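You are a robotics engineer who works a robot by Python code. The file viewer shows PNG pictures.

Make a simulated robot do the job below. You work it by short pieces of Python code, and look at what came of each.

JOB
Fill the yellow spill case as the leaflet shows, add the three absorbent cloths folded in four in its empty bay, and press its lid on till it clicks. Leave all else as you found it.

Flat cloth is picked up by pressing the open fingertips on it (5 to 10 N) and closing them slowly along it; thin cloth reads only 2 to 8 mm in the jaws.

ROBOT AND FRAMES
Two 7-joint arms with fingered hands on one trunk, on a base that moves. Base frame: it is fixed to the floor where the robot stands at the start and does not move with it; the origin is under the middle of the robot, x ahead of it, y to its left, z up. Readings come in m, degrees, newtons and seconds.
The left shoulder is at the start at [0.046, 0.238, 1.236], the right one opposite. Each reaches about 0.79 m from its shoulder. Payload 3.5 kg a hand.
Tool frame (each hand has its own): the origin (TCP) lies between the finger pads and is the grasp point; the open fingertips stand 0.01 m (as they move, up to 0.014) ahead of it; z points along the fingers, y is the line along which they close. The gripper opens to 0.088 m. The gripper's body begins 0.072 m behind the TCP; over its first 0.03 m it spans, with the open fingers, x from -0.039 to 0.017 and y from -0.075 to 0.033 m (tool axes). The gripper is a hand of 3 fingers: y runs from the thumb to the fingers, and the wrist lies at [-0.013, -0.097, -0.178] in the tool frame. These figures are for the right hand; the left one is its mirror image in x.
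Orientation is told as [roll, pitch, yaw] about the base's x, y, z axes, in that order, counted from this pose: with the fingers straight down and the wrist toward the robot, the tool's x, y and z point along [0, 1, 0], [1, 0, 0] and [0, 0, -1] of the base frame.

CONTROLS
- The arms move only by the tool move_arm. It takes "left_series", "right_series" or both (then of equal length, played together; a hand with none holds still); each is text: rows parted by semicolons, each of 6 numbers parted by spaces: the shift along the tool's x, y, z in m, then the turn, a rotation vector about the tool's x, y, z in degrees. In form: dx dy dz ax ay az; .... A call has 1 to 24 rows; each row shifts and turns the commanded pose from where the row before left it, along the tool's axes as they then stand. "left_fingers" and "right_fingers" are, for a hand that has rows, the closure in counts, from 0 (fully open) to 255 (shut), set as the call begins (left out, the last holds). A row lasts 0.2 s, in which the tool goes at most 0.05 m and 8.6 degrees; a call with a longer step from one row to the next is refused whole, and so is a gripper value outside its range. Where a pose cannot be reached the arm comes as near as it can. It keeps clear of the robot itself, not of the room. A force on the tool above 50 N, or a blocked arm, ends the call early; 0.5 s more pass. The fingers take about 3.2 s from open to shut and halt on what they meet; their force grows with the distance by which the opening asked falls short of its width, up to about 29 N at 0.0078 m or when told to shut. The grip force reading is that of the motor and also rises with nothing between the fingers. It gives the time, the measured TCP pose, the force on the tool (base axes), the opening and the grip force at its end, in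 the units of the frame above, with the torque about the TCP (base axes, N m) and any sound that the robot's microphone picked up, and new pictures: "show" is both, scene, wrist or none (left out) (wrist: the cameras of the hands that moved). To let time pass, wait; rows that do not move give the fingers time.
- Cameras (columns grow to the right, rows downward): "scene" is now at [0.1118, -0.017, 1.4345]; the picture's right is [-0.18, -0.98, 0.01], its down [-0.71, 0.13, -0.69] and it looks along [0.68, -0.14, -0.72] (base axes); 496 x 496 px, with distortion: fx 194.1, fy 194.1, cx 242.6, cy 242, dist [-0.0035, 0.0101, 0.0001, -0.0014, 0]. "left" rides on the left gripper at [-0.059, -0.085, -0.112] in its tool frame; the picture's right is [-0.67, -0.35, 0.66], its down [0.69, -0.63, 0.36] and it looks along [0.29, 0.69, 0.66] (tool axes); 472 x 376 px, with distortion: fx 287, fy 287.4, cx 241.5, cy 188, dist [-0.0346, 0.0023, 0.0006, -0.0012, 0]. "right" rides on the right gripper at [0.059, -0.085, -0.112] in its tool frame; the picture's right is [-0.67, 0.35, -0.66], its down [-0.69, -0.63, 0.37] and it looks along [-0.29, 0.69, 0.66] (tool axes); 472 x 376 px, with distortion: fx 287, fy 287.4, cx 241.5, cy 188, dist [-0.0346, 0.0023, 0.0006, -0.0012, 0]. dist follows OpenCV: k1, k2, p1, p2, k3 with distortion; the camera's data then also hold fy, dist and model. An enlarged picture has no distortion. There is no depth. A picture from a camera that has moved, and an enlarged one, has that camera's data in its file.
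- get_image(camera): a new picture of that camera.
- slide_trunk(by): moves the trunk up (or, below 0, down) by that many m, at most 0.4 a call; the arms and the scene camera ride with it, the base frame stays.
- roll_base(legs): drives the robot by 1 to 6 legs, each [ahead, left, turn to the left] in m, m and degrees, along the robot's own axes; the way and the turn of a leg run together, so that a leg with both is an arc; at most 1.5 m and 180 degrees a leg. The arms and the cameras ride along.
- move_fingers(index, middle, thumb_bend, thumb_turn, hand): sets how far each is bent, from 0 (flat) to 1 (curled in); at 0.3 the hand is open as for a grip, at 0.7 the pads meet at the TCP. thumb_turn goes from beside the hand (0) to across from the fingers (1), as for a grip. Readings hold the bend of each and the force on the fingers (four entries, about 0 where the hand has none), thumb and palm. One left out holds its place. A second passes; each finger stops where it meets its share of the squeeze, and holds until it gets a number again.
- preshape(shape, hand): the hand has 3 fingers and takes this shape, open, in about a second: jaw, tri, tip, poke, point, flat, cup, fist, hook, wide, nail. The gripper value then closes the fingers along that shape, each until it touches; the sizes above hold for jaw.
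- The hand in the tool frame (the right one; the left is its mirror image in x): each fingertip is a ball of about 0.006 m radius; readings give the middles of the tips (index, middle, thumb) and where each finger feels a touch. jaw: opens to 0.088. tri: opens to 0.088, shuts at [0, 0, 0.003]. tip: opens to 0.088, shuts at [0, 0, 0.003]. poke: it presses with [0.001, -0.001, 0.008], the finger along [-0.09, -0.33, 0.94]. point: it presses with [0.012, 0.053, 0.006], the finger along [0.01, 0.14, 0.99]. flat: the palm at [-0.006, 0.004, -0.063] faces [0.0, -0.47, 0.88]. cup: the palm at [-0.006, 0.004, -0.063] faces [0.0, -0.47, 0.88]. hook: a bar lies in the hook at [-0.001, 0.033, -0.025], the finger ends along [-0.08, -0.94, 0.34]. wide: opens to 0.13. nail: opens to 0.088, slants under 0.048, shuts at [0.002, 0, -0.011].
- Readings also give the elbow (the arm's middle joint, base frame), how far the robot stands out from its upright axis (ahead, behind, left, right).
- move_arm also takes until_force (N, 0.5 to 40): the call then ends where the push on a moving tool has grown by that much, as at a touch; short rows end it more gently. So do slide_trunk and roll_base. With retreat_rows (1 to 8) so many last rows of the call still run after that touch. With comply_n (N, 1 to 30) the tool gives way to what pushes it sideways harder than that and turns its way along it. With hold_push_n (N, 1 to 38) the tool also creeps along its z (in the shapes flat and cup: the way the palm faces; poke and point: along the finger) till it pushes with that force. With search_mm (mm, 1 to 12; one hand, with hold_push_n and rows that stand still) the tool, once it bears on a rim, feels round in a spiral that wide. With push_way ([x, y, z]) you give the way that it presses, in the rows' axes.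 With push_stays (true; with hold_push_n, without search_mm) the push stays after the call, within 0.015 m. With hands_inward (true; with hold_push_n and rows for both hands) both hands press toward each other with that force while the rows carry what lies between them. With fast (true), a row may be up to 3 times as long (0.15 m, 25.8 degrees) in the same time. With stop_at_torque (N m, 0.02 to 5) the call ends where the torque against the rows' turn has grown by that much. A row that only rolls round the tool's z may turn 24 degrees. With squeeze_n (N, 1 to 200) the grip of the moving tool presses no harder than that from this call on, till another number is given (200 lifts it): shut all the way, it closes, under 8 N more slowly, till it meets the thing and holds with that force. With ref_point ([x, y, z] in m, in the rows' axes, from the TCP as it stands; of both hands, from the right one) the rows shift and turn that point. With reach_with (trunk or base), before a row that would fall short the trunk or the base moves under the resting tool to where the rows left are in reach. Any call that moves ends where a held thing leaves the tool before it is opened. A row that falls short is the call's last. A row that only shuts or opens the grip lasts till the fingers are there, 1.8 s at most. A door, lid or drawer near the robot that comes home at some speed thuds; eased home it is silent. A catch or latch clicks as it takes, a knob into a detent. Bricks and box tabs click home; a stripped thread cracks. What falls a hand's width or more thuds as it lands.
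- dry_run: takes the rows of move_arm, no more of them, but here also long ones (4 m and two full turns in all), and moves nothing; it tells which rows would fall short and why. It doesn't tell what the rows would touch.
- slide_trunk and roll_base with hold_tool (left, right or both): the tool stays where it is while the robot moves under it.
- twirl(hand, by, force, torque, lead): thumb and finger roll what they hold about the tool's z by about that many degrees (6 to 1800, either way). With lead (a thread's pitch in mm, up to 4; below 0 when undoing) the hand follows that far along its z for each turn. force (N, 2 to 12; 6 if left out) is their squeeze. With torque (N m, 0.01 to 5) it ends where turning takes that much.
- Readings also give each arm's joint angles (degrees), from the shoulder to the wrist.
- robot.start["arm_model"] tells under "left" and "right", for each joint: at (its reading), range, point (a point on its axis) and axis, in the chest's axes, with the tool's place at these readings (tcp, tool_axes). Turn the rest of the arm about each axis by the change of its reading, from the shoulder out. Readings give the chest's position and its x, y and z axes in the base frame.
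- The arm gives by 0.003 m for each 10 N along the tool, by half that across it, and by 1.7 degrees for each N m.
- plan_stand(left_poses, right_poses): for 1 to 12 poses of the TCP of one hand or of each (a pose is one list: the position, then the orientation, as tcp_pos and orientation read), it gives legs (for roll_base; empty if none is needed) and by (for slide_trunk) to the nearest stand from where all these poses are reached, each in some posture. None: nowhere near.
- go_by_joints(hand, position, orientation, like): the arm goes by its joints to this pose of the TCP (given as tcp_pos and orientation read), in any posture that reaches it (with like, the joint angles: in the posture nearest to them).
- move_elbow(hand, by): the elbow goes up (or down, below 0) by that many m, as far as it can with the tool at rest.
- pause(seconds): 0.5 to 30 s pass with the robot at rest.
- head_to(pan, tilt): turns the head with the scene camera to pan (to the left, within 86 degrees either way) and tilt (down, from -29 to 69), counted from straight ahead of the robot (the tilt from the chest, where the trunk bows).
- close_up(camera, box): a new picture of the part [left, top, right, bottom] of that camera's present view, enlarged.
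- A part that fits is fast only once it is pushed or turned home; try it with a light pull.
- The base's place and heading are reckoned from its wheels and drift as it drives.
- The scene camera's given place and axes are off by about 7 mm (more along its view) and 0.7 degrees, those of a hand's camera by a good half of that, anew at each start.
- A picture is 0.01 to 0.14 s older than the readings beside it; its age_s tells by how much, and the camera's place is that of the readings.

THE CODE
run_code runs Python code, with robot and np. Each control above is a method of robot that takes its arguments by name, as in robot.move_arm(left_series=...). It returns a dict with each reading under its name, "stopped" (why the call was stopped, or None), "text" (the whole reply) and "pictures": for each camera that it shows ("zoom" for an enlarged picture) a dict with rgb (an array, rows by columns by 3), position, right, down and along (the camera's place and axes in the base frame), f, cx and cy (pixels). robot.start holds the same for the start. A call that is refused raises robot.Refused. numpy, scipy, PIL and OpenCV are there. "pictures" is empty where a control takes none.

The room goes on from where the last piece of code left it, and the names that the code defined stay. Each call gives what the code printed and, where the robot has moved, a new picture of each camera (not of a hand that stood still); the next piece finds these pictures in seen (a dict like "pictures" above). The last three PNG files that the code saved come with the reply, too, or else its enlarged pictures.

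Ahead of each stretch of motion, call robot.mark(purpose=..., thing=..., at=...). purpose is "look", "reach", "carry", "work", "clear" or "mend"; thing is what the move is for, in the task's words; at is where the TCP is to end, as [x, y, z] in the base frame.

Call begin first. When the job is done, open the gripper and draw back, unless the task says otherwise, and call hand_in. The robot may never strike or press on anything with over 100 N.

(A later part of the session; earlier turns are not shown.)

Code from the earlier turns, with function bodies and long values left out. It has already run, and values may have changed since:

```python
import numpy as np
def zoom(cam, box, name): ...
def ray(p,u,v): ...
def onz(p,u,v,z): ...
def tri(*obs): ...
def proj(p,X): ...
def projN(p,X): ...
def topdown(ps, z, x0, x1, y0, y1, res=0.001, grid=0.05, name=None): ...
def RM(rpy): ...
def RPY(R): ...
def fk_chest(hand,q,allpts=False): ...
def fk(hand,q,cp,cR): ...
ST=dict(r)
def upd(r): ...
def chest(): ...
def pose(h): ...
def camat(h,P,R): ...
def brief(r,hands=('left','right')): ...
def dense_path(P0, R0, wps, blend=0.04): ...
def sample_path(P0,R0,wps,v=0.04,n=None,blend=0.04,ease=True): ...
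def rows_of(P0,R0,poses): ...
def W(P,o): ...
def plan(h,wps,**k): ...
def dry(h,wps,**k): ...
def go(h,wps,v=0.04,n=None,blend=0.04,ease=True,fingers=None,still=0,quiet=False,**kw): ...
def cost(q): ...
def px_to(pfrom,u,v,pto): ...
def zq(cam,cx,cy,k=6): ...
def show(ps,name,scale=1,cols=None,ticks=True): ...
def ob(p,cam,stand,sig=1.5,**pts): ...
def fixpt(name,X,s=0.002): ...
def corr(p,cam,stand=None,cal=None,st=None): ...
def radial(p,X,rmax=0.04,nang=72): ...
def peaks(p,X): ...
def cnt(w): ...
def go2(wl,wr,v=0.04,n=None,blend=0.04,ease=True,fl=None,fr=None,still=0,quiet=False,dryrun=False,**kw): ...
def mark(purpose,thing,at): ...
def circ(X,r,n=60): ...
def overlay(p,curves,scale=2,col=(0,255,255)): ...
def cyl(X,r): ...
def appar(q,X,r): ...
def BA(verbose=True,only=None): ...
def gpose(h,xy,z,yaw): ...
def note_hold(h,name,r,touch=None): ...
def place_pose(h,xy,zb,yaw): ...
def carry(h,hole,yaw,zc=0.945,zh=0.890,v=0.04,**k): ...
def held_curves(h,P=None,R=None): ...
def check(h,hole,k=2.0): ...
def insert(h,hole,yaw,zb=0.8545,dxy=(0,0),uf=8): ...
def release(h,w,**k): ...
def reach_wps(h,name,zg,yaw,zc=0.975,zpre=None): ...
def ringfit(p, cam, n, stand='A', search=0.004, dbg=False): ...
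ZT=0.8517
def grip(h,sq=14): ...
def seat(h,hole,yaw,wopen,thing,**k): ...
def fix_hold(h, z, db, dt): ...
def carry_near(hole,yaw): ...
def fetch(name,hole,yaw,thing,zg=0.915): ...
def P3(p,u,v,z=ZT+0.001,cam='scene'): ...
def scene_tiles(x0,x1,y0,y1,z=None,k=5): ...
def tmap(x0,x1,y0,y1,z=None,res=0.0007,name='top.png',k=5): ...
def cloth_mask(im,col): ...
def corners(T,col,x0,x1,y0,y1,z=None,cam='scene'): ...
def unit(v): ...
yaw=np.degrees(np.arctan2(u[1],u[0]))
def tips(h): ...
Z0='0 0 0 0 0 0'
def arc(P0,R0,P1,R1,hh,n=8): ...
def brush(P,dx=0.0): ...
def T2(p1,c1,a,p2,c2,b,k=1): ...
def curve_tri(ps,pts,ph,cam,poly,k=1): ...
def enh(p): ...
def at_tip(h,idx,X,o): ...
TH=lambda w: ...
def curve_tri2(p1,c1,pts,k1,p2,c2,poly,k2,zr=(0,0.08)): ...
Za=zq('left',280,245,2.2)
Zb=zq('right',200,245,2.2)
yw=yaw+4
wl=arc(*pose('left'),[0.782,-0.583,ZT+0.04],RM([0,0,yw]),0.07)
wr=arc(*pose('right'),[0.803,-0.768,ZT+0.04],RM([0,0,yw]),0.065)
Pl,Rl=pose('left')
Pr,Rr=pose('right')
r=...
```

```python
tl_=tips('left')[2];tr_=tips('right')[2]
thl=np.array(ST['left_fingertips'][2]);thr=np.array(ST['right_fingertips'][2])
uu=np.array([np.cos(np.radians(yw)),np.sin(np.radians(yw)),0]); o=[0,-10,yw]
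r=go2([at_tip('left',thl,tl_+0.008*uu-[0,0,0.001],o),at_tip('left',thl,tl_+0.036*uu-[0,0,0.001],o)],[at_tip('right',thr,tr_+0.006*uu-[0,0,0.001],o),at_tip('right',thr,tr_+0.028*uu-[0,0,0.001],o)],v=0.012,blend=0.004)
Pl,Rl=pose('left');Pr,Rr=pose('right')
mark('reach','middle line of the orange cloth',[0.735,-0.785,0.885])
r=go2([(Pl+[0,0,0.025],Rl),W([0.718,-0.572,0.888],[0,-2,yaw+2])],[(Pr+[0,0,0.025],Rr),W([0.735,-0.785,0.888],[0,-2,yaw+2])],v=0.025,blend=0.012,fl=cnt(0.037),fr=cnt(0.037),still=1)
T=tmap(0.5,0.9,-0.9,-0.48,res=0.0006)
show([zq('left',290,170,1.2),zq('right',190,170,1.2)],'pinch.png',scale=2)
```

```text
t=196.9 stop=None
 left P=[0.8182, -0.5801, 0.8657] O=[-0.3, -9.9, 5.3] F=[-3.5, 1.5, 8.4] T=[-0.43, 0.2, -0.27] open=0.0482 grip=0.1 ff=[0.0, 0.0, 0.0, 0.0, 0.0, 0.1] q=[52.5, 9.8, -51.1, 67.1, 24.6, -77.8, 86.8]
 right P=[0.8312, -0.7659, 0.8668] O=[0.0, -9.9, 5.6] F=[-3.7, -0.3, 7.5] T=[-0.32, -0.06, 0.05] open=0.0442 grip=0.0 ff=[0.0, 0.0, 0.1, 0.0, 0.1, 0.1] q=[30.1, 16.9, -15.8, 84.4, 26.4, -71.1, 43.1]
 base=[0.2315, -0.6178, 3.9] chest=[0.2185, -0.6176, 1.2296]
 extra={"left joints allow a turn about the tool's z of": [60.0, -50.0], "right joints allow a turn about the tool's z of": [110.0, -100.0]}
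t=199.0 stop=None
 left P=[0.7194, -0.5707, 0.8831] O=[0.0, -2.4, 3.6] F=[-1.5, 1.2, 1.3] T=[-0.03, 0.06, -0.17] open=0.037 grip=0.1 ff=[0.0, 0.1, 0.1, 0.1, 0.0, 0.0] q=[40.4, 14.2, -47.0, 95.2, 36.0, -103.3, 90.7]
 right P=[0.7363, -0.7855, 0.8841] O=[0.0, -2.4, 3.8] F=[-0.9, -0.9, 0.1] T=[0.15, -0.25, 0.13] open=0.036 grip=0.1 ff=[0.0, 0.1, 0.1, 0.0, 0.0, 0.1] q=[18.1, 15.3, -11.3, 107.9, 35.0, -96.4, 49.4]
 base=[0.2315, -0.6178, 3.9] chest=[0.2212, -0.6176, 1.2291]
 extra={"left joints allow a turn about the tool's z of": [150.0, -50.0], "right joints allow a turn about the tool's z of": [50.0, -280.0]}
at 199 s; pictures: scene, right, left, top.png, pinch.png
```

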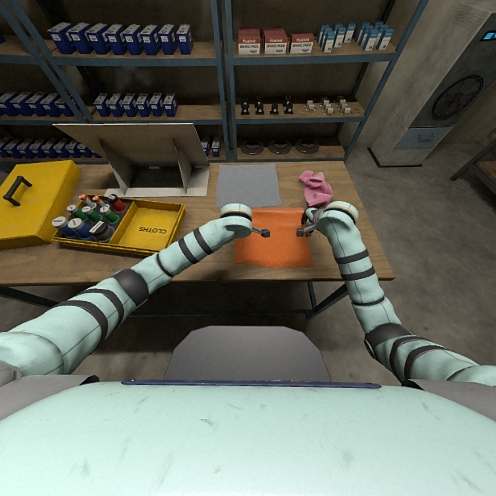

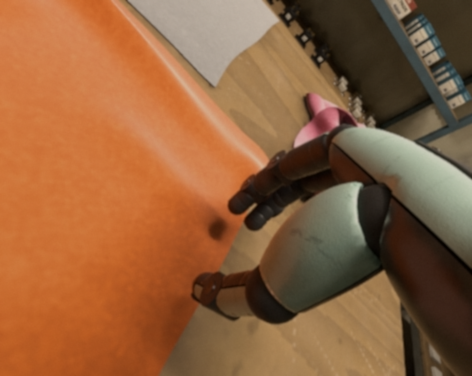

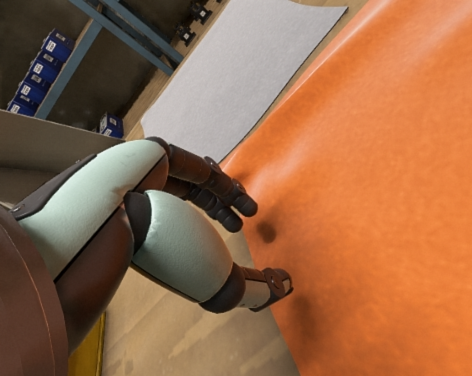

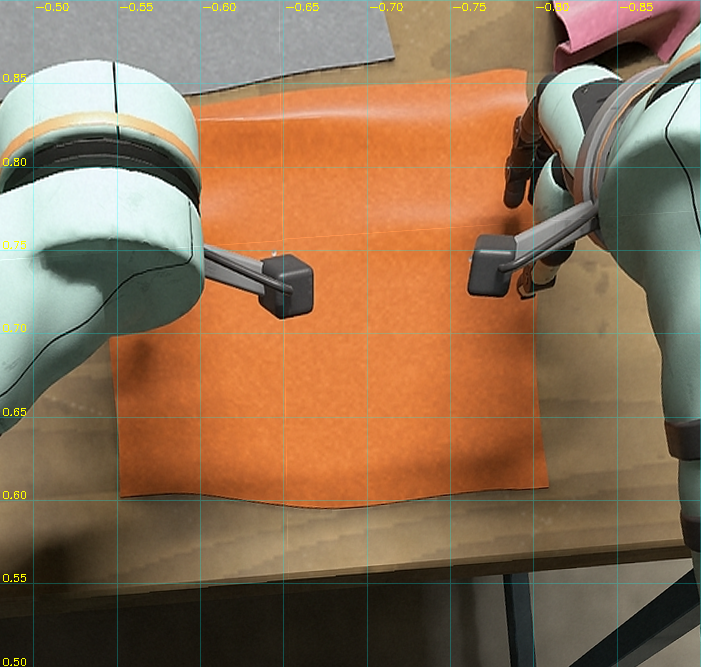

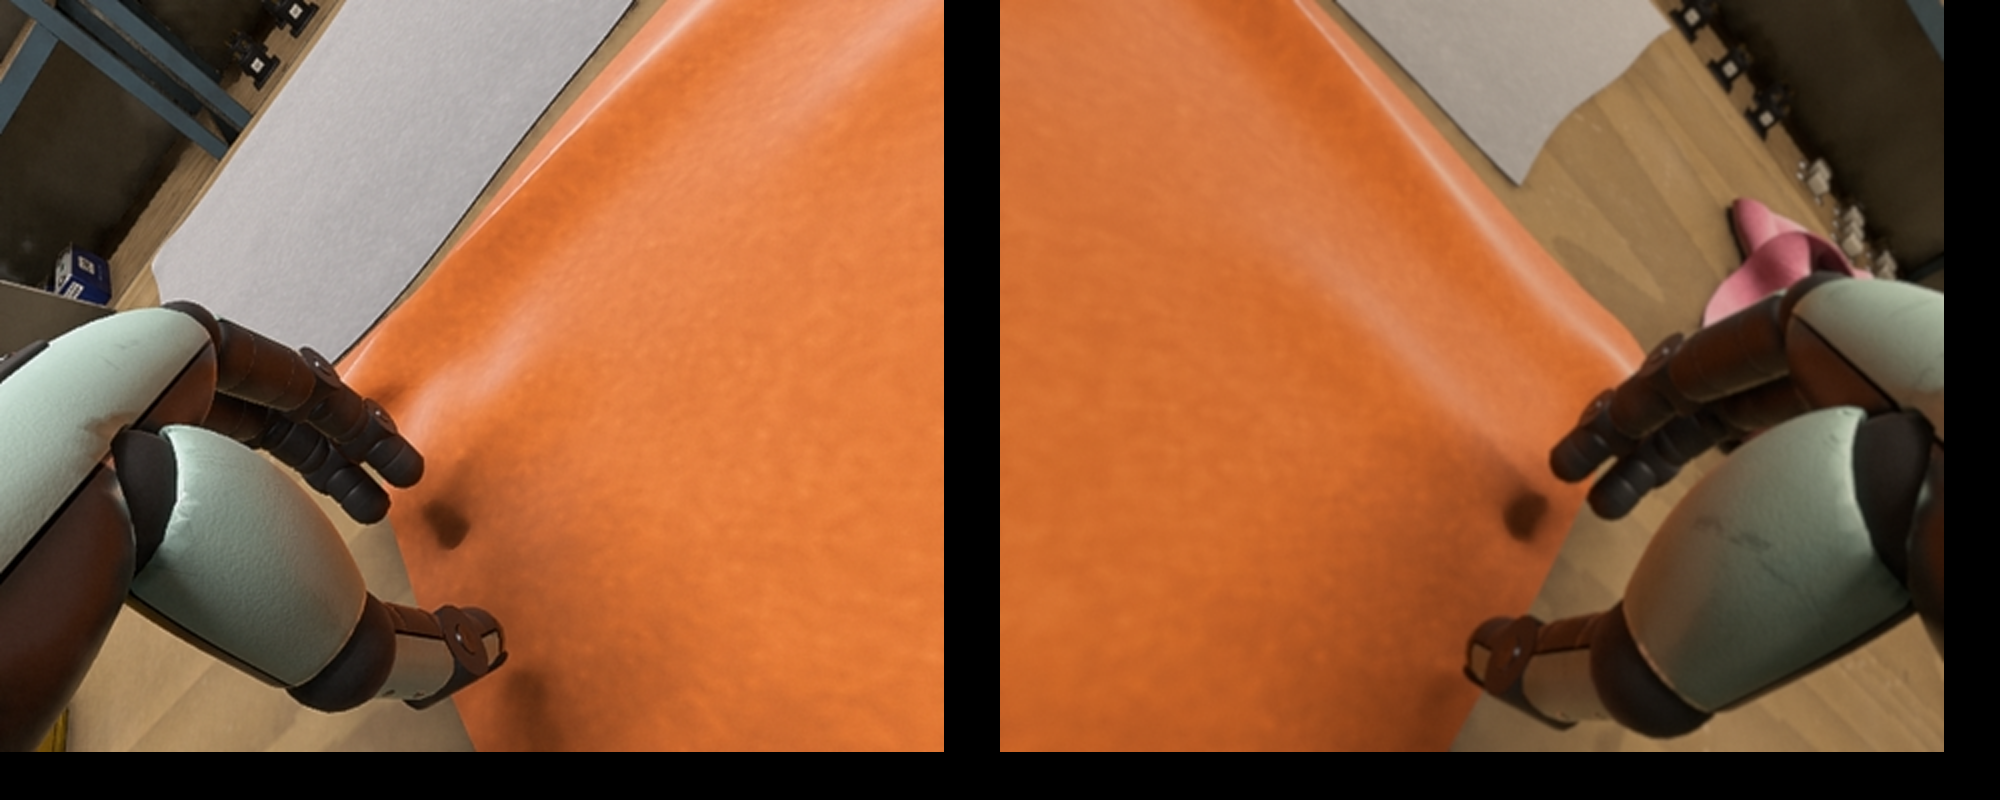

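```python
def pinch2(push=7,n=9):
    r=upd(robot.move_arm(left_series=';'.join([Z0]*3),right_series=';'.join([Z0]*3),hold_push_n=push))
    r=upd(robot.move_arm(left_series=';'.join([Z0]*n),right_series=';'.join([Z0]*n),hold_push_n=push,left_fingers=255,right_fingers=255,squeeze_n=200)); brief(r); return r
yw=2.0
mark('work','fold the orange cloth in half',[0.737,-0.771,0.861])
r=go2([W([0.733,-0.576,0.8635],[0,-2,yw])],[W([0.737,-0.771,0.8635],[0,-2,yw])],v=0.014,quiet=True)
r=pinch2()
if min(r['left_grip_force'],r['right_grip_force'])>20:
    r=go2([W([0.735,-0.575,0.92],[0,-2,yw]),W([0.745,-0.575,0.985],[0,-5,yw])],[W([0.740,-0.772,0.92],[0,-2,yw]),W([0.75,-0.772,0.985],[0,-5,yw])],v=0.025,still=2)
show([zq('scene',275,225,4),robot.get_image(camera='left')['pictures']['left'],robot.get_image(camera='right')['pictures']['right']],'pinch.png',scale=1.2)
```

```text
t=207.7 stop=None
 left P=[0.7334, -0.5765, 0.8594] O=[0.2, -2.2, 1.8] F=[-0.9, 1.5, 3.9] T=[-0.19, -0.12, -0.14] open=0.0 grip=28.9 ff=[0.0, 0.0, 0.1, 0.0, 0.0, 0.0] q=[42.2, 13.8, -49.3, 88.1, 33.6, -94.8, 87.3]
 right P=[0.7378, -0.7711, 0.8598] O=[0.0, -1.8, 1.9] F=[-1.1, -1.2, 6.1] T=[-0.09, -0.28, 0.14] open=0.0 grip=29.6 ff=[0.0, 0.1, 0.1, 0.0, 0.1, 0.0] q=[18.1, 13.4, -13.8, 103.6, 29.6, -92.5, 51.0]
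 base=[0.2315, -0.6178, 3.9] chest=[0.2204, -0.6172, 1.2291]
 extra={'left_mean force': [-0.81, 1.43, 4.11], 'right_mean force': [-0.8, -1.12, 6.88], "left joints allow a turn about the tool's z of": [130.0, -50.0], "right joints allow a turn about the tool's z of": [50.0, -280.0]}
t=210.3 stop=None
 left P=[0.7455, -0.5747, 0.9829] O=[0.1, -4.8, 2.1] F=[-1.8, 0.8, 0.4] T=[-0.12, -0.22, -0.18] open=0.0 grip=2.8 ff=[0.1, 0.0, 0.0, 0.1, 0.0, 0.0] q=[48.1, 11.6, -38.0, 98.9, 45.7, -117.0, 89.4]
 right P=[0.7499, -0.772, 0.9818] O=[0.4, -5.0, 1.9] F=[-1.0, -0.8, -1.1] T=[-0.1, -0.37, 0.0] open=0.0 grip=3.1 ff=[0.0, 0.0, 0.0, 0.0, 0.0, 0.1] q=[28.0, 12.0, -7.1, 114.5, 43.3, -117.4, 58.8]
 base=[0.2315, -0.6178, 3.9] chest=[0.2218, -0.6175, 1.2295]
 extra={'left_mean force': [-1.67, 0.82, 0.43], 'right_mean force': [-1.02, -0.64, -1.1], "left joints allow a turn about the tool's z of": [160.0, -50.0], "right joints allow a turn about the tool's z of": [60.0, -300.0]}
at 210 s; pictures: scene, right, left, pinch.png
```

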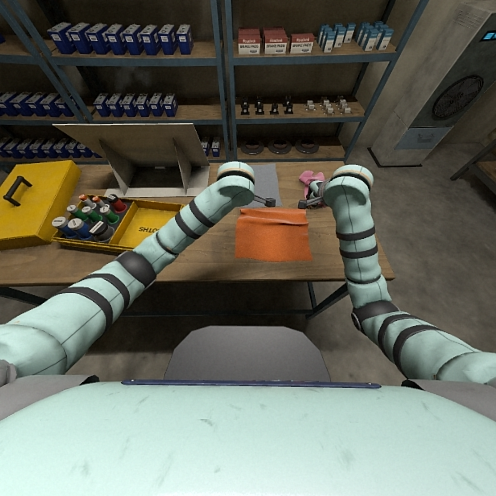

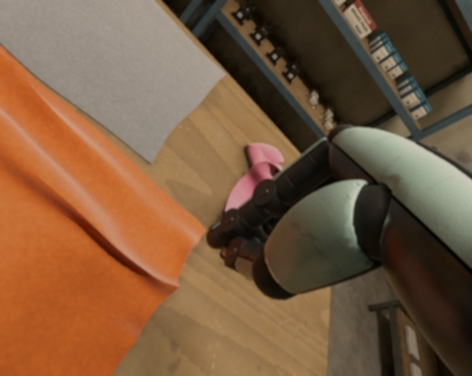

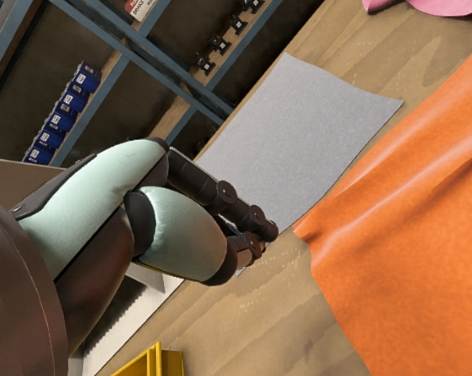

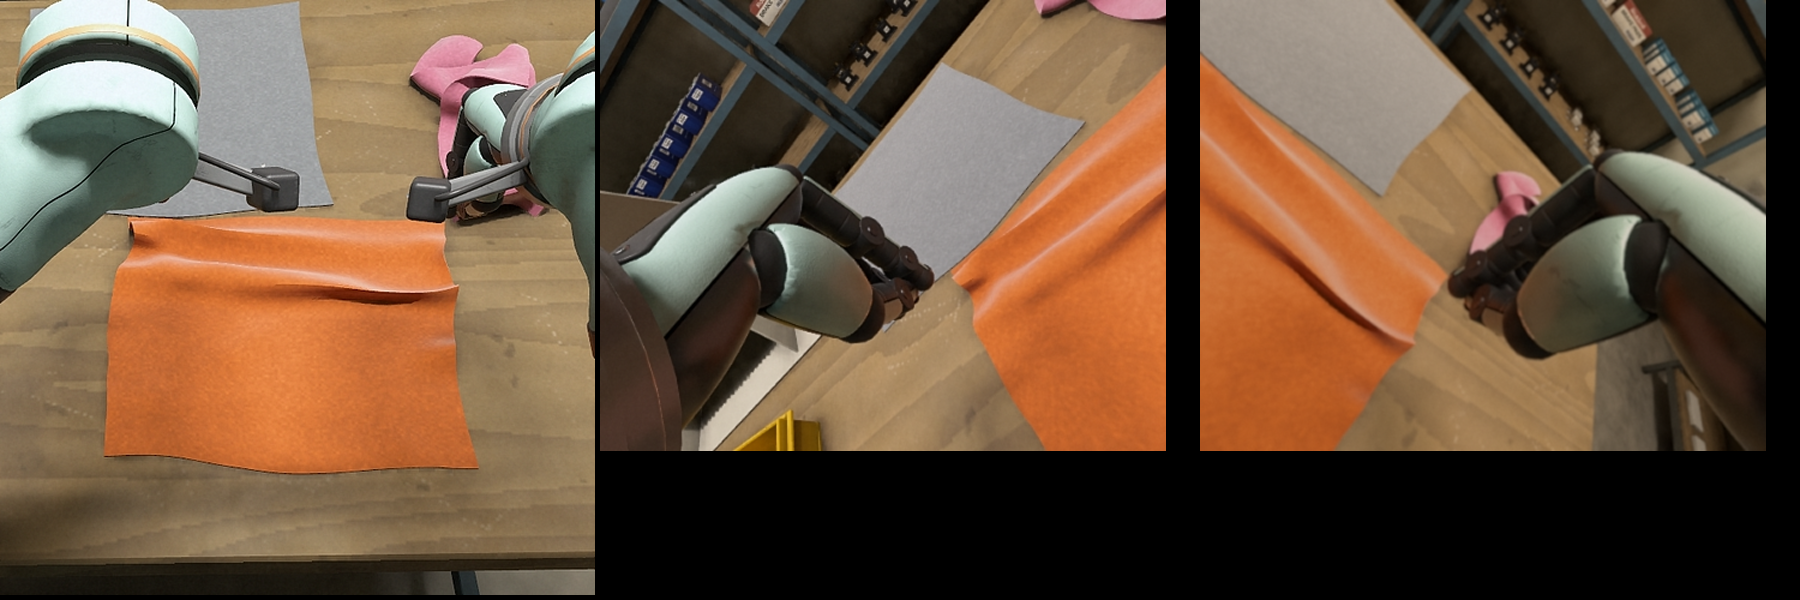

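```python
T=tmap(0.55,0.92,-0.9,-0.48,res=0.0005)
CO=corners(T,'orange',0.55,0.9,-0.86,-0.5)
```

```text
orange {'NL': [0.6225, -0.5525], 'NR': [0.6315, -0.8075], 'FR': [0.787, -0.81], 'FL': [0.788, -0.547]} area 0.04082
at 210 s; pictures: top.png
```

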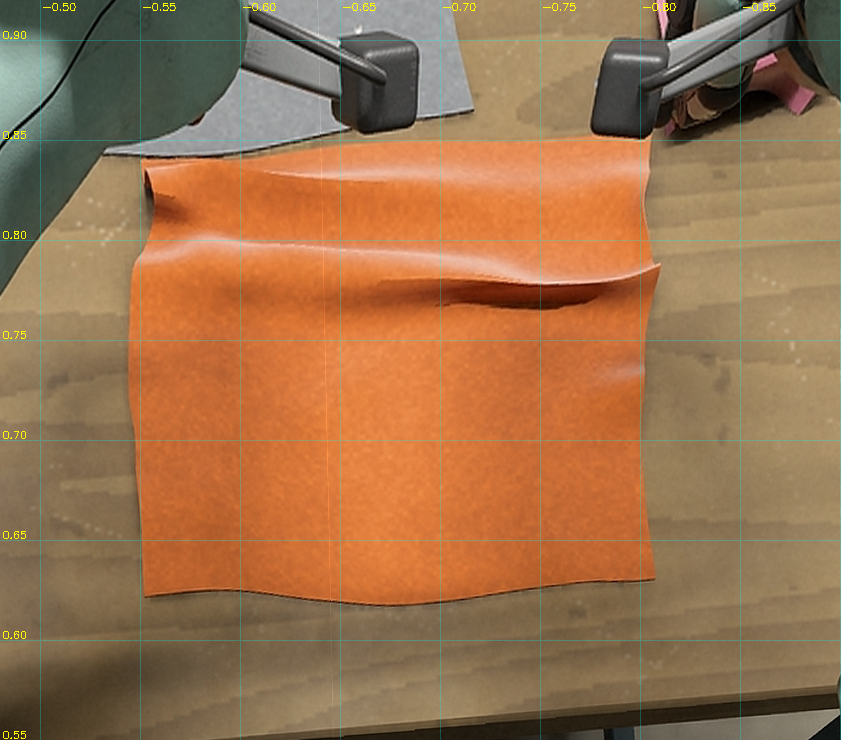

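```python
o=[0,-8,yw]
mark('mend','flatten the orange cloth',[0.64,-0.772,0.864])
wl=[at_tip('left',TH(0.037),[0.655,-0.577,0.89],o),at_tip('left',TH(0.037),[0.650,-0.577,0.8595],o)]
wr=[at_tip('right',TH(0.037),[0.663,-0.772,0.89],o),at_tip('right',TH(0.037),[0.658,-0.772,0.8595],o)]
r=go2(wl,wr,v=0.03,blend=0.012,fl=cnt(0.037),fr=cnt(0.037),quiet=True)
Pl,Rl=pose('left');Pr,Rr=pose('right')
dl=Rl.T@np.array([-0.0075,0,0]); dr=Rr.T@np.array([-0.0075,0,0])
f=lambda d:'%.5f %.5f %.5f 0 0 0'%tuple(d)
r=upd(robot.move_arm(left_series=';'.join([Z0]*2+[f(dl)]*6),right_series=';'.join([Z0]*2+[f(dr)]*6),hold_push_n=5)); brief(r)
Pl,Rl=pose('left');Pr,Rr=pose('right')
mark('reach','middle line of the orange cloth',[0.716,-0.772,0.88])
r=go2([(Pl+[0,0,0.02],Rl),W([0.708,-0.577,0.88],[0,0,yw])],[(Pr+[0,0,0.02],Rr),W([0.716,-0.772,0.88],[0,0,yw])],v=0.025,blend=0.012,still=1)
T=tmap(0.55,0.92,-0.9,-0.48,res=0.0005)
```

```text
t=214.3 stop=None
 left P=[0.6313, -0.5759, 0.8633] O=[-0.3, -8.0, 2.2] F=[0.9, 1.0, 9.8] T=[-0.03, 0.12, -0.18] open=0.037 grip=0.1 ff=[0.0, 0.0, 0.0, 0.1, 0.0, 0.0] q=[27.8, 16.9, -55.9, 111.1, 23.1, -106.8, 97.7]
 right P=[0.6386, -0.772, 0.8648] O=[0.0, -7.7, 1.8] F=[2.6, -0.9, 9.9] T=[0.1, 0.11, 0.17] open=0.0363 grip=0.0 ff=[0.0, 0.1, 0.0, 0.0, 0.0, 0.0] q=[0.3, 17.9, -21.9, 125.0, 20.2, -90.0, 57.3]
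 base=[0.2315, -0.6178, 3.9] chest=[0.219, -0.6172, 1.2298]
 extra={"left joints allow a turn about the tool's z of": [90.0, -40.0], "right joints allow a turn about the tool's z of": [40.0, -310.0]}
t=215.9 stop=None
 left P=[0.7071, -0.5778, 0.8764] O=[0.5, -0.1, 1.8] F=[-1.8, 0.6, 0.8] T=[-0.04, -0.09, -0.11] open=0.0386 grip=0.1 ff=[0.0, 0.1, 0.1, 0.1, 0.1, 0.0] q=[39.0, 12.7, -46.5, 95.3, 37.1, -104.6, 88.6]
 right P=[0.7161, -0.7719, 0.8765] O=[-0.1, -0.5, 1.9] F=[-2.3, -0.2, -0.7] T=[-0.09, -0.4, 0.13] open=0.0351 grip=0.1 ff=[0.0, 0.1, 0.0, 0.0, 0.0, 0.0] q=[16.3, 13.7, -13.9, 110.1, 33.4, -100.2, 54.4]
 base=[0.2315, -0.6178, 3.9] chest=[0.2215, -0.6175, 1.2297]
 extra={"left joints allow a turn about the tool's z of": [150.0, -40.0], "right joints allow a turn about the tool's z of": [50.0, -290.0]}
at 216 s; pictures: scene, right, left, top.png
```

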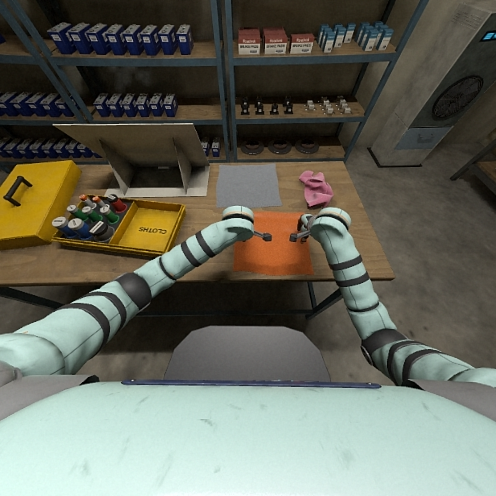

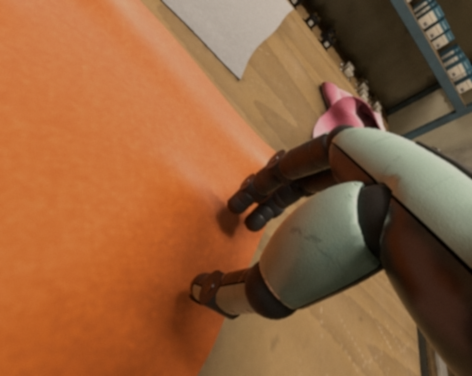

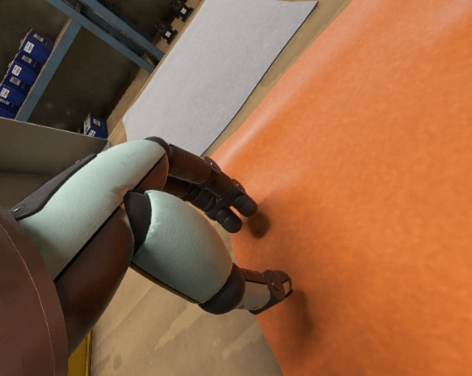

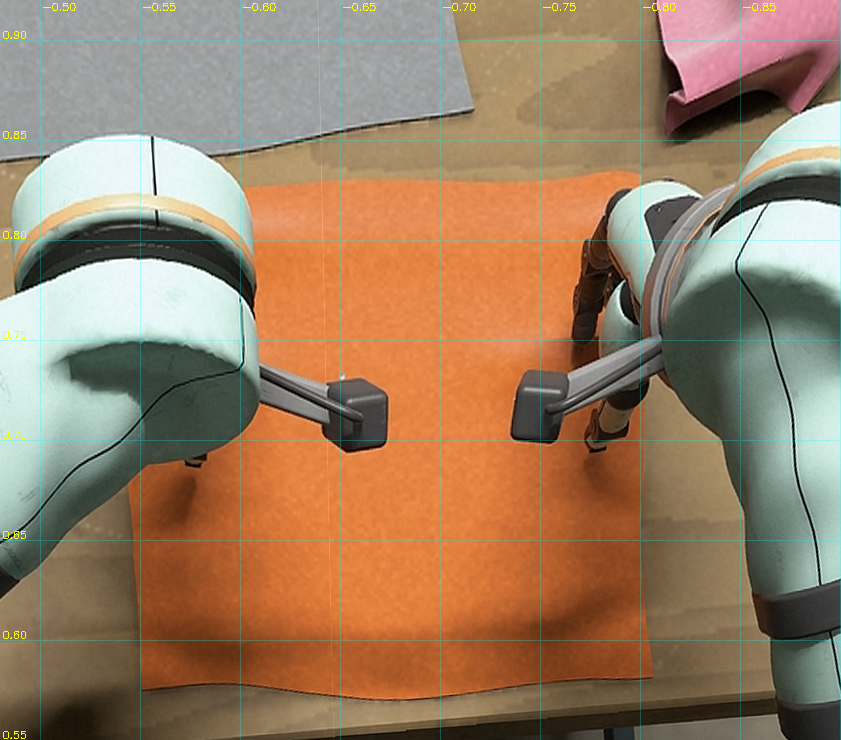

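```python
mark('work','fold the orange cloth in half',[0.711,-0.772,0.861])
r=go2([W([0.706,-0.577,0.8635],[0,0,yw])],[W([0.711,-0.772,0.8635],[0,0,yw])],n=2,ease=False,quiet=True)
r=upd(robot.move_arm(left_series=';'.join([Z0]*4),right_series=';'.join([Z0]*4),hold_push_n=9)); brief(r); print(tips('left'),tips('right'))
r=upd(robot.move_arm(left_series=';'.join([Z0]*4),right_series=';'.join([Z0]*4),hold_push_n=9,left_fingers=cnt(0.02),right_fingers=cnt(0.02))); brief(r); print(tips('left'),tips('right'))
show([zq('left',290,230,2),zq('right',190,230,2)],'pinch.png',scale=2)
```

```text
t=218.4 stop=None
 left P=[0.7064, -0.5771, 0.8594] O=[-0.3, -0.3, 2.1] F=[-0.2, -1.6, 9.7] T=[-0.03, -0.09, -0.07] open=0.0281 grip=2.6 ff=[0.1, 0.0, 0.0, 0.0, 0.0, 0.0] q=[38.2, 13.2, -47.8, 93.2, 34.6, -99.9, 88.2]
 right P=[0.7105, -0.7726, 0.8615] O=[-0.1, -0.2, 1.9] F=[-0.8, 0.3, 8.0] T=[-0.11, -0.26, 0.08] open=0.0342 grip=6.2 ff=[0.0, 0.0, 0.0, 0.0, 0.1, 0.0] q=[15.0, 14.2, -14.9, 108.7, 31.8, -97.0, 53.7]
 base=[0.2315, -0.6178, 3.9] chest=[0.2189, -0.6173, 1.2298]
 extra={'left_mean force': [-0.95, 0.02, 6.6], 'right_mean force': [-0.34, -0.27, 7.66], "left joints allow a turn about the tool's z of": [150.0, -40.0], "right joints allow a turn about the tool's z of": [40.0, -290.0]}
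[[ 0.7249 -0.5811  0.8567]
 [ 0.7264 -0.5675  0.8574]
 [ 0.69   -0.5779  0.8582]] [[ 0.7315 -0.7672  0.859 ]
 [ 0.7336 -0.7811  0.8586]
 [ 0.6894 -0.7731  0.8595]]
t=220.3 stop=None
 left P=[0.7062, -0.5765, 0.859] O=[-0.2, -0.1, 2.2] F=[0.0, 1.9, 10.4] T=[-0.24, -0.08, -0.3] open=0.0105 grip=0.9 ff=[0.0, 0.0, 0.1, 0.1, 0.0, 0.0] q=[38.2, 13.0, -47.7, 93.0, 34.7, -100.1, 88.2]
 right P=[0.7105, -0.7715, 0.8605] O=[0.0, -0.3, 2.0] F=[-0.1, 1.5, 8.3] T=[0.01, -0.33, 0.03] open=0.0136 grip=0.6 ff=[0.0, 0.0, 0.1, 0.1, 0.0, 0.0] q=[14.9, 14.2, -15.0, 108.5, 31.7, -96.5, 53.6]
 base=[0.2315, -0.6178, 3.9] chest=[0.2187, -0.6168, 1.2297]
 extra={'left_mean force': [0.13, 2.32, 10.86], 'right_mean force': [0.96, 0.41, 10.4], "left joints allow a turn about the tool's z of": [140.0, -40.0], "right joints allow a turn about the tool's z of": [40.0, -290.0]}
[[ 0.7142 -0.5811  0.8571]
 [ 0.7143 -0.5672  0.8563]
 [ 0.6979 -0.5765  0.8584]] [[ 0.7186 -0.7661  0.8584]
 [ 0.7205 -0.7802  0.8584]
 [ 0.702  -0.7711  0.8592]]
at 220 s; pictures: scene, right, left, pinch.png
```

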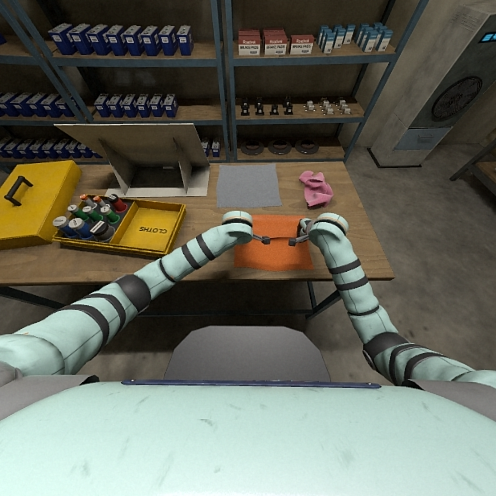

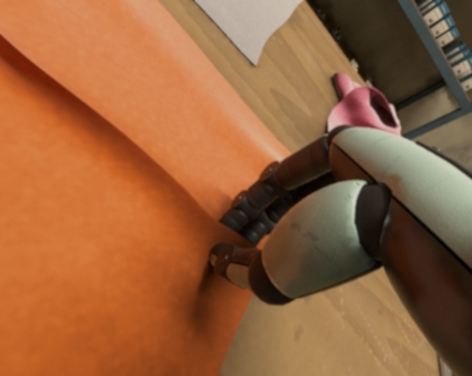

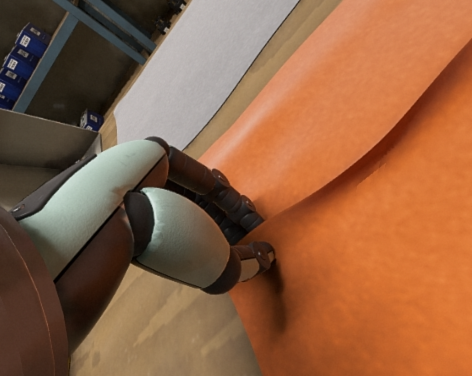

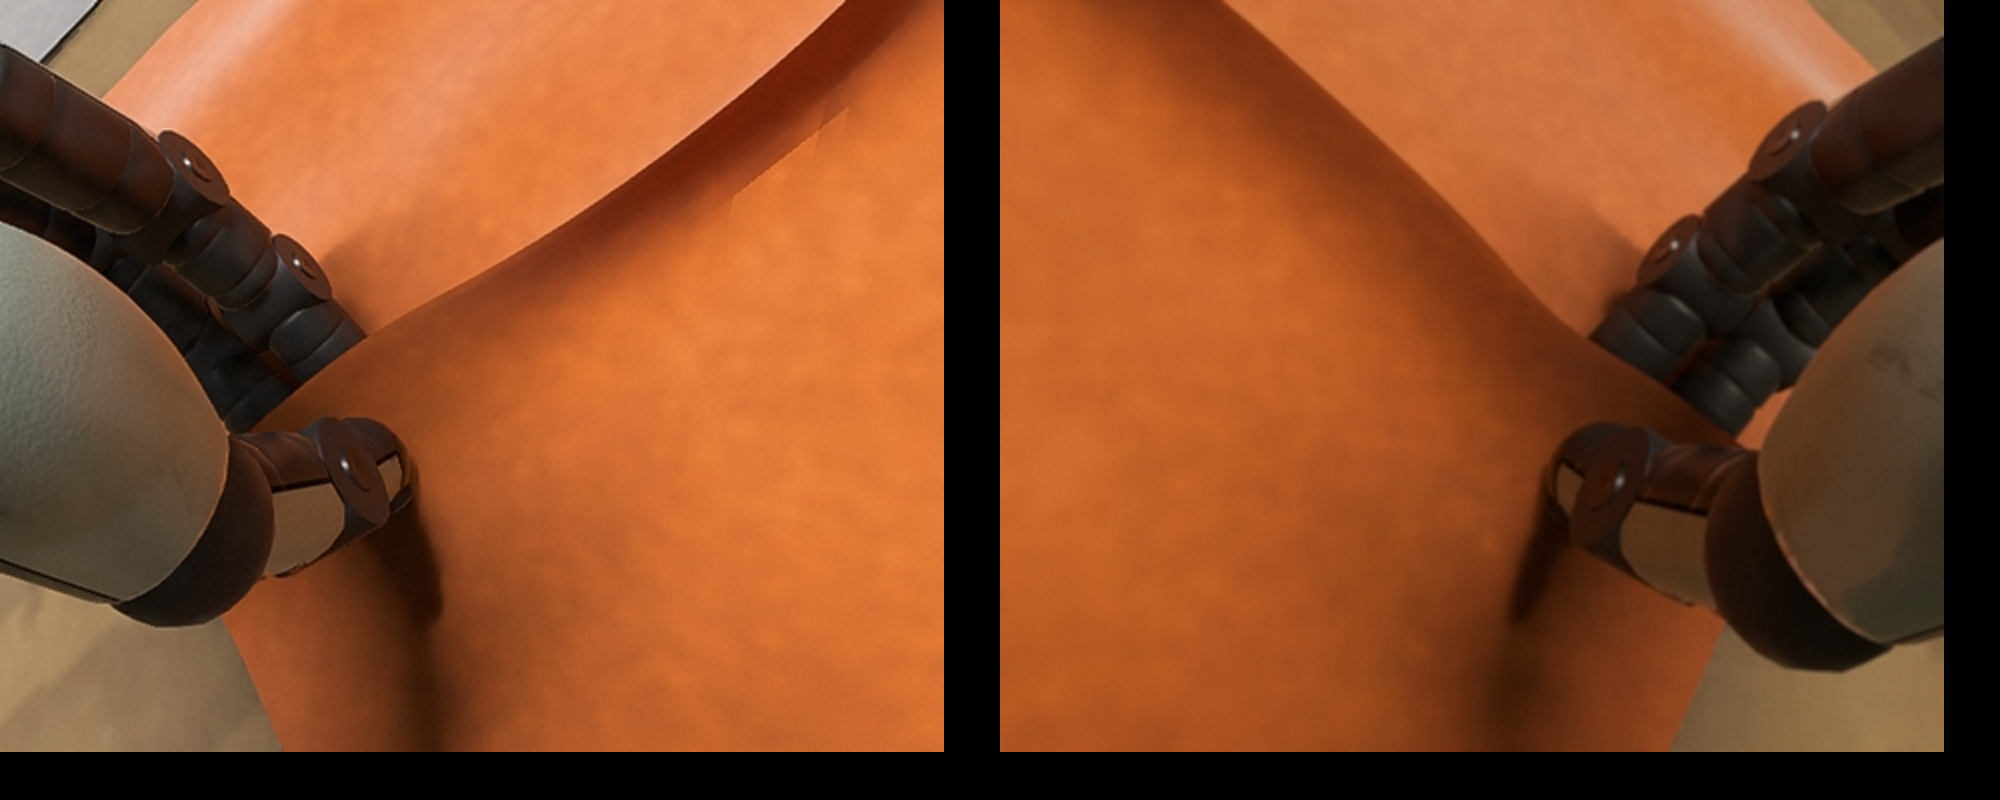

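```python
r=upd(robot.move_arm(left_series=';'.join([Z0]*5),right_series=';'.join([Z0]*5),hold_push_n=7,left_fingers=255,right_fingers=255,squeeze_n=200)); brief(r)
r=go2([W([0.707,-0.577,0.885],[0,0,yw])],[W([0.712,-0.772,0.885],[0,0,yw])],n=3,ease=False)
if min(r['left_grip_force'],r['right_grip_force'])>20:
    r=go2([W([0.712,-0.576,0.93],[0,0,yw]),W([0.735,-0.576,0.98],[0,-5,yw])],[W([0.717,-0.773,0.93],[0,0,yw]),W([0.74,-0.773,0.98],[0,-5,yw])],v=0.025,still=2)
show([zq('scene',275,225,4),robot.get_image(camera='left')['pictures']['left'],robot.get_image(camera='right')['pictures']['right']],'pinch.png',scale=1.2)
```

```text
t=222.1 stop=None
 left P=[0.7062, -0.5768, 0.859] O=[-0.3, -0.1, 2.2] F=[-0.3, 1.8, 8.1] T=[-0.32, -0.13, -0.19] open=0.0034 grip=29.3 ff=[0.0, 0.0, 0.1, 0.0, 0.1, 0.1] q=[38.1, 13.0, -47.6, 93.2, 34.6, -100.1, 88.1]
 right P=[0.7104, -0.7722, 0.8608] O=[0.0, -0.3, 1.9] F=[1.2, -0.7, 8.6] T=[0.05, -0.19, 0.09] open=0.0029 grip=29.4 ff=[0.0, 0.0, 0.0, 0.0, 0.0, 0.0] q=[14.9, 14.1, -14.9, 108.7, 31.7, -96.7, 53.7]
 base=[0.2316, -0.6178, 3.9] chest=[0.2193, -0.6175, 1.2297]
 extra={'left_mean force': [-1.16, 2.39, 6.56], 'right_mean force': [0.2, -0.23, 7.59], "left joints allow a turn about the tool's z of": [140.0, -40.0], "right joints allow a turn about the tool's z of": [40.0, -290.0]}
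t=223.2 stop=None
 left P=[0.7072, -0.5774, 0.881] O=[-0.2, 0.2, 1.7] F=[-1.5, 1.3, -0.6] T=[-0.3, -0.19, -0.24] open=0.0028 grip=28.8 ff=[0.0, 0.0, 0.1, 0.0, 0.0, 0.0] q=[38.6, 12.4, -45.1, 95.9, 37.5, -105.1, 87.8]
 right P=[0.7128, -0.7722, 0.8816] O=[0.0, 0.5, 2.4] F=[-0.9, -1.1, -0.7] T=[0.02, -0.31, 0.09] open=0.0015 grip=29.0 ff=[0.0, 0.0, 0.0, 0.0, 0.1, 0.1] q=[16.6, 13.0, -12.9, 110.9, 35.2, -103.1, 54.1]
 base=[0.2315, -0.6178, 3.9] chest=[0.2213, -0.6175, 1.2297]
 extra={"left joints allow a turn about the tool's z of": [150.0, -40.0], "right joints allow a turn about the tool's z of": [40.0, -290.0]}
t=225.4 stop=None
 left P=[0.7349, -0.5762, 0.9799] O=[0.3, -5.0, 2.1] F=[-2.2, 0.9, 0.2] T=[-0.19, -0.05, -0.32] open=0.0028 grip=28.8 ff=[0.0, 0.0, 0.1, 0.0, 0.1, 0.0] q=[47.5, 12.3, -39.7, 101.0, 46.4, -118.6, 91.9]
 right P=[0.7395, -0.7726, 0.9796] O=[-0.1, -5.3, 2.0] F=[-1.1, -0.6, -1.7] T=[-0.13, -0.4, -0.01] open=0.0 grip=29.3 ff=[0.1, 0.0, 0.1, 0.0, 0.0, 0.0] q=[26.4, 13.3, -8.7, 116.9, 43.7, -117.9, 60.6]
 base=[0.2315, -0.6178, 3.9] chest=[0.2216, -0.6174, 1.2294]
 extra={'left_mean force': [-1.06, 0.42, 0.02], 'right_mean force': [-1.03, -0.51, -1.54], "left joints allow a turn about the tool's z of": [170.0, -40.0], "right joints allow a turn about the tool's z of": [60.0, -300.0]}
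at 226 s; pictures: scene, right, left, pinch.png
```

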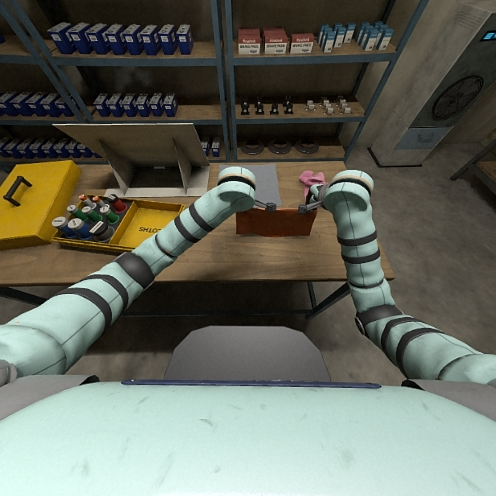

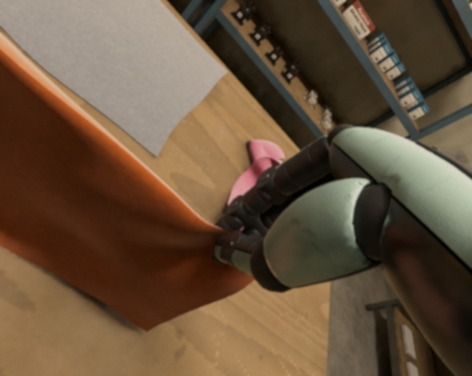

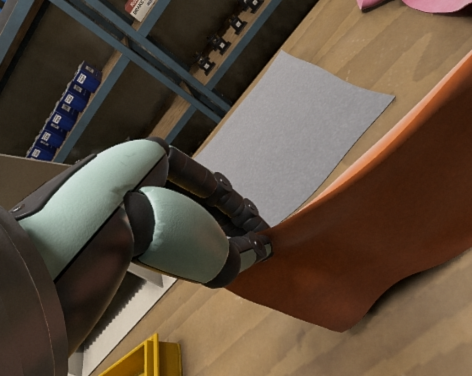

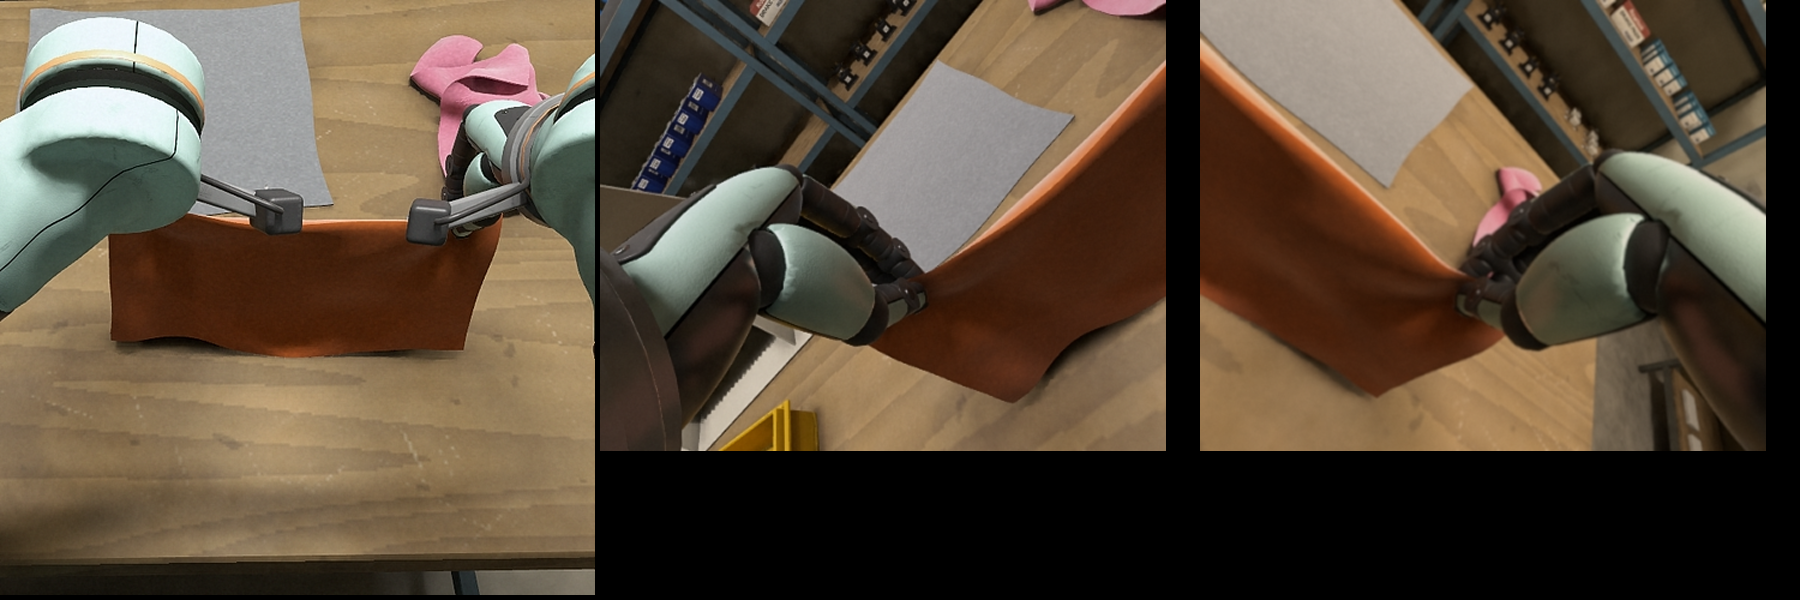

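```python
def lay(x0,y,yw,xe,z0=0.984):
    L=x0-xe
    return [W([x0-0.14*L,y,z0],[0,-10,yw]),W([x0-0.36*L,y,ZT+0.113],[0,-20,yw]),W([x0-0.64*L,y,ZT+0.068],[0,-32,yw]),W([x0-0.86*L,y,ZT+0.035],[0,-42,yw]),W([xe,y,ZT+0.022],[0,-45,yw])]
mark('work','lay the half-folded orange cloth down',[0.617,-0.773,ZT+0.022])
r=go2(lay(0.735,-0.576,yw,0.612),lay(0.74,-0.773,yw,0.617),v=0.022,blend=0.015,still=1)
T=tmap(0.52,0.85,-0.9,-0.48,res=0.0005)
show([zq('left',290,200,1.5),zq('right',190,200,1.5)],'pinch.png',scale=2)
```

```text
t=229.2 stop=None
 left P=[0.612, -0.5764, 0.8741] O=[0.3, -45.0, 1.7] F=[-0.9, -0.5, 0.8] T=[0.1, 0.18, -0.03] open=0.0024 grip=28.9 ff=[0.0, 0.0, 0.0, 0.0, 0.0, 0.1] q=[27.9, 22.7, -80.8, 108.1, -22.7, -104.3, 124.0]
 right P=[0.6159, -0.773, 0.8746] O=[0.2, -44.6, 1.9] F=[-2.5, 0.1, 0.1] T=[-0.02, -0.17, 0.02] open=0.0 grip=29.1 ff=[0.0, 0.0, 0.0, 0.0, 0.0, 0.0] q=[-16.9, 23.9, -32.8, 121.3, -54.7, -43.3, 88.4]
 base=[0.2315, -0.6178, 3.9] chest=[0.2195, -0.6176, 1.2295]
 extra={"left joints allow a turn about the tool's z of": [150.0, -60.0], "right joints allow a turn about the tool's z of": [40.0, -320.0]}
at 229 s; pictures: scene, right, left, top.png, pinch.png
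```

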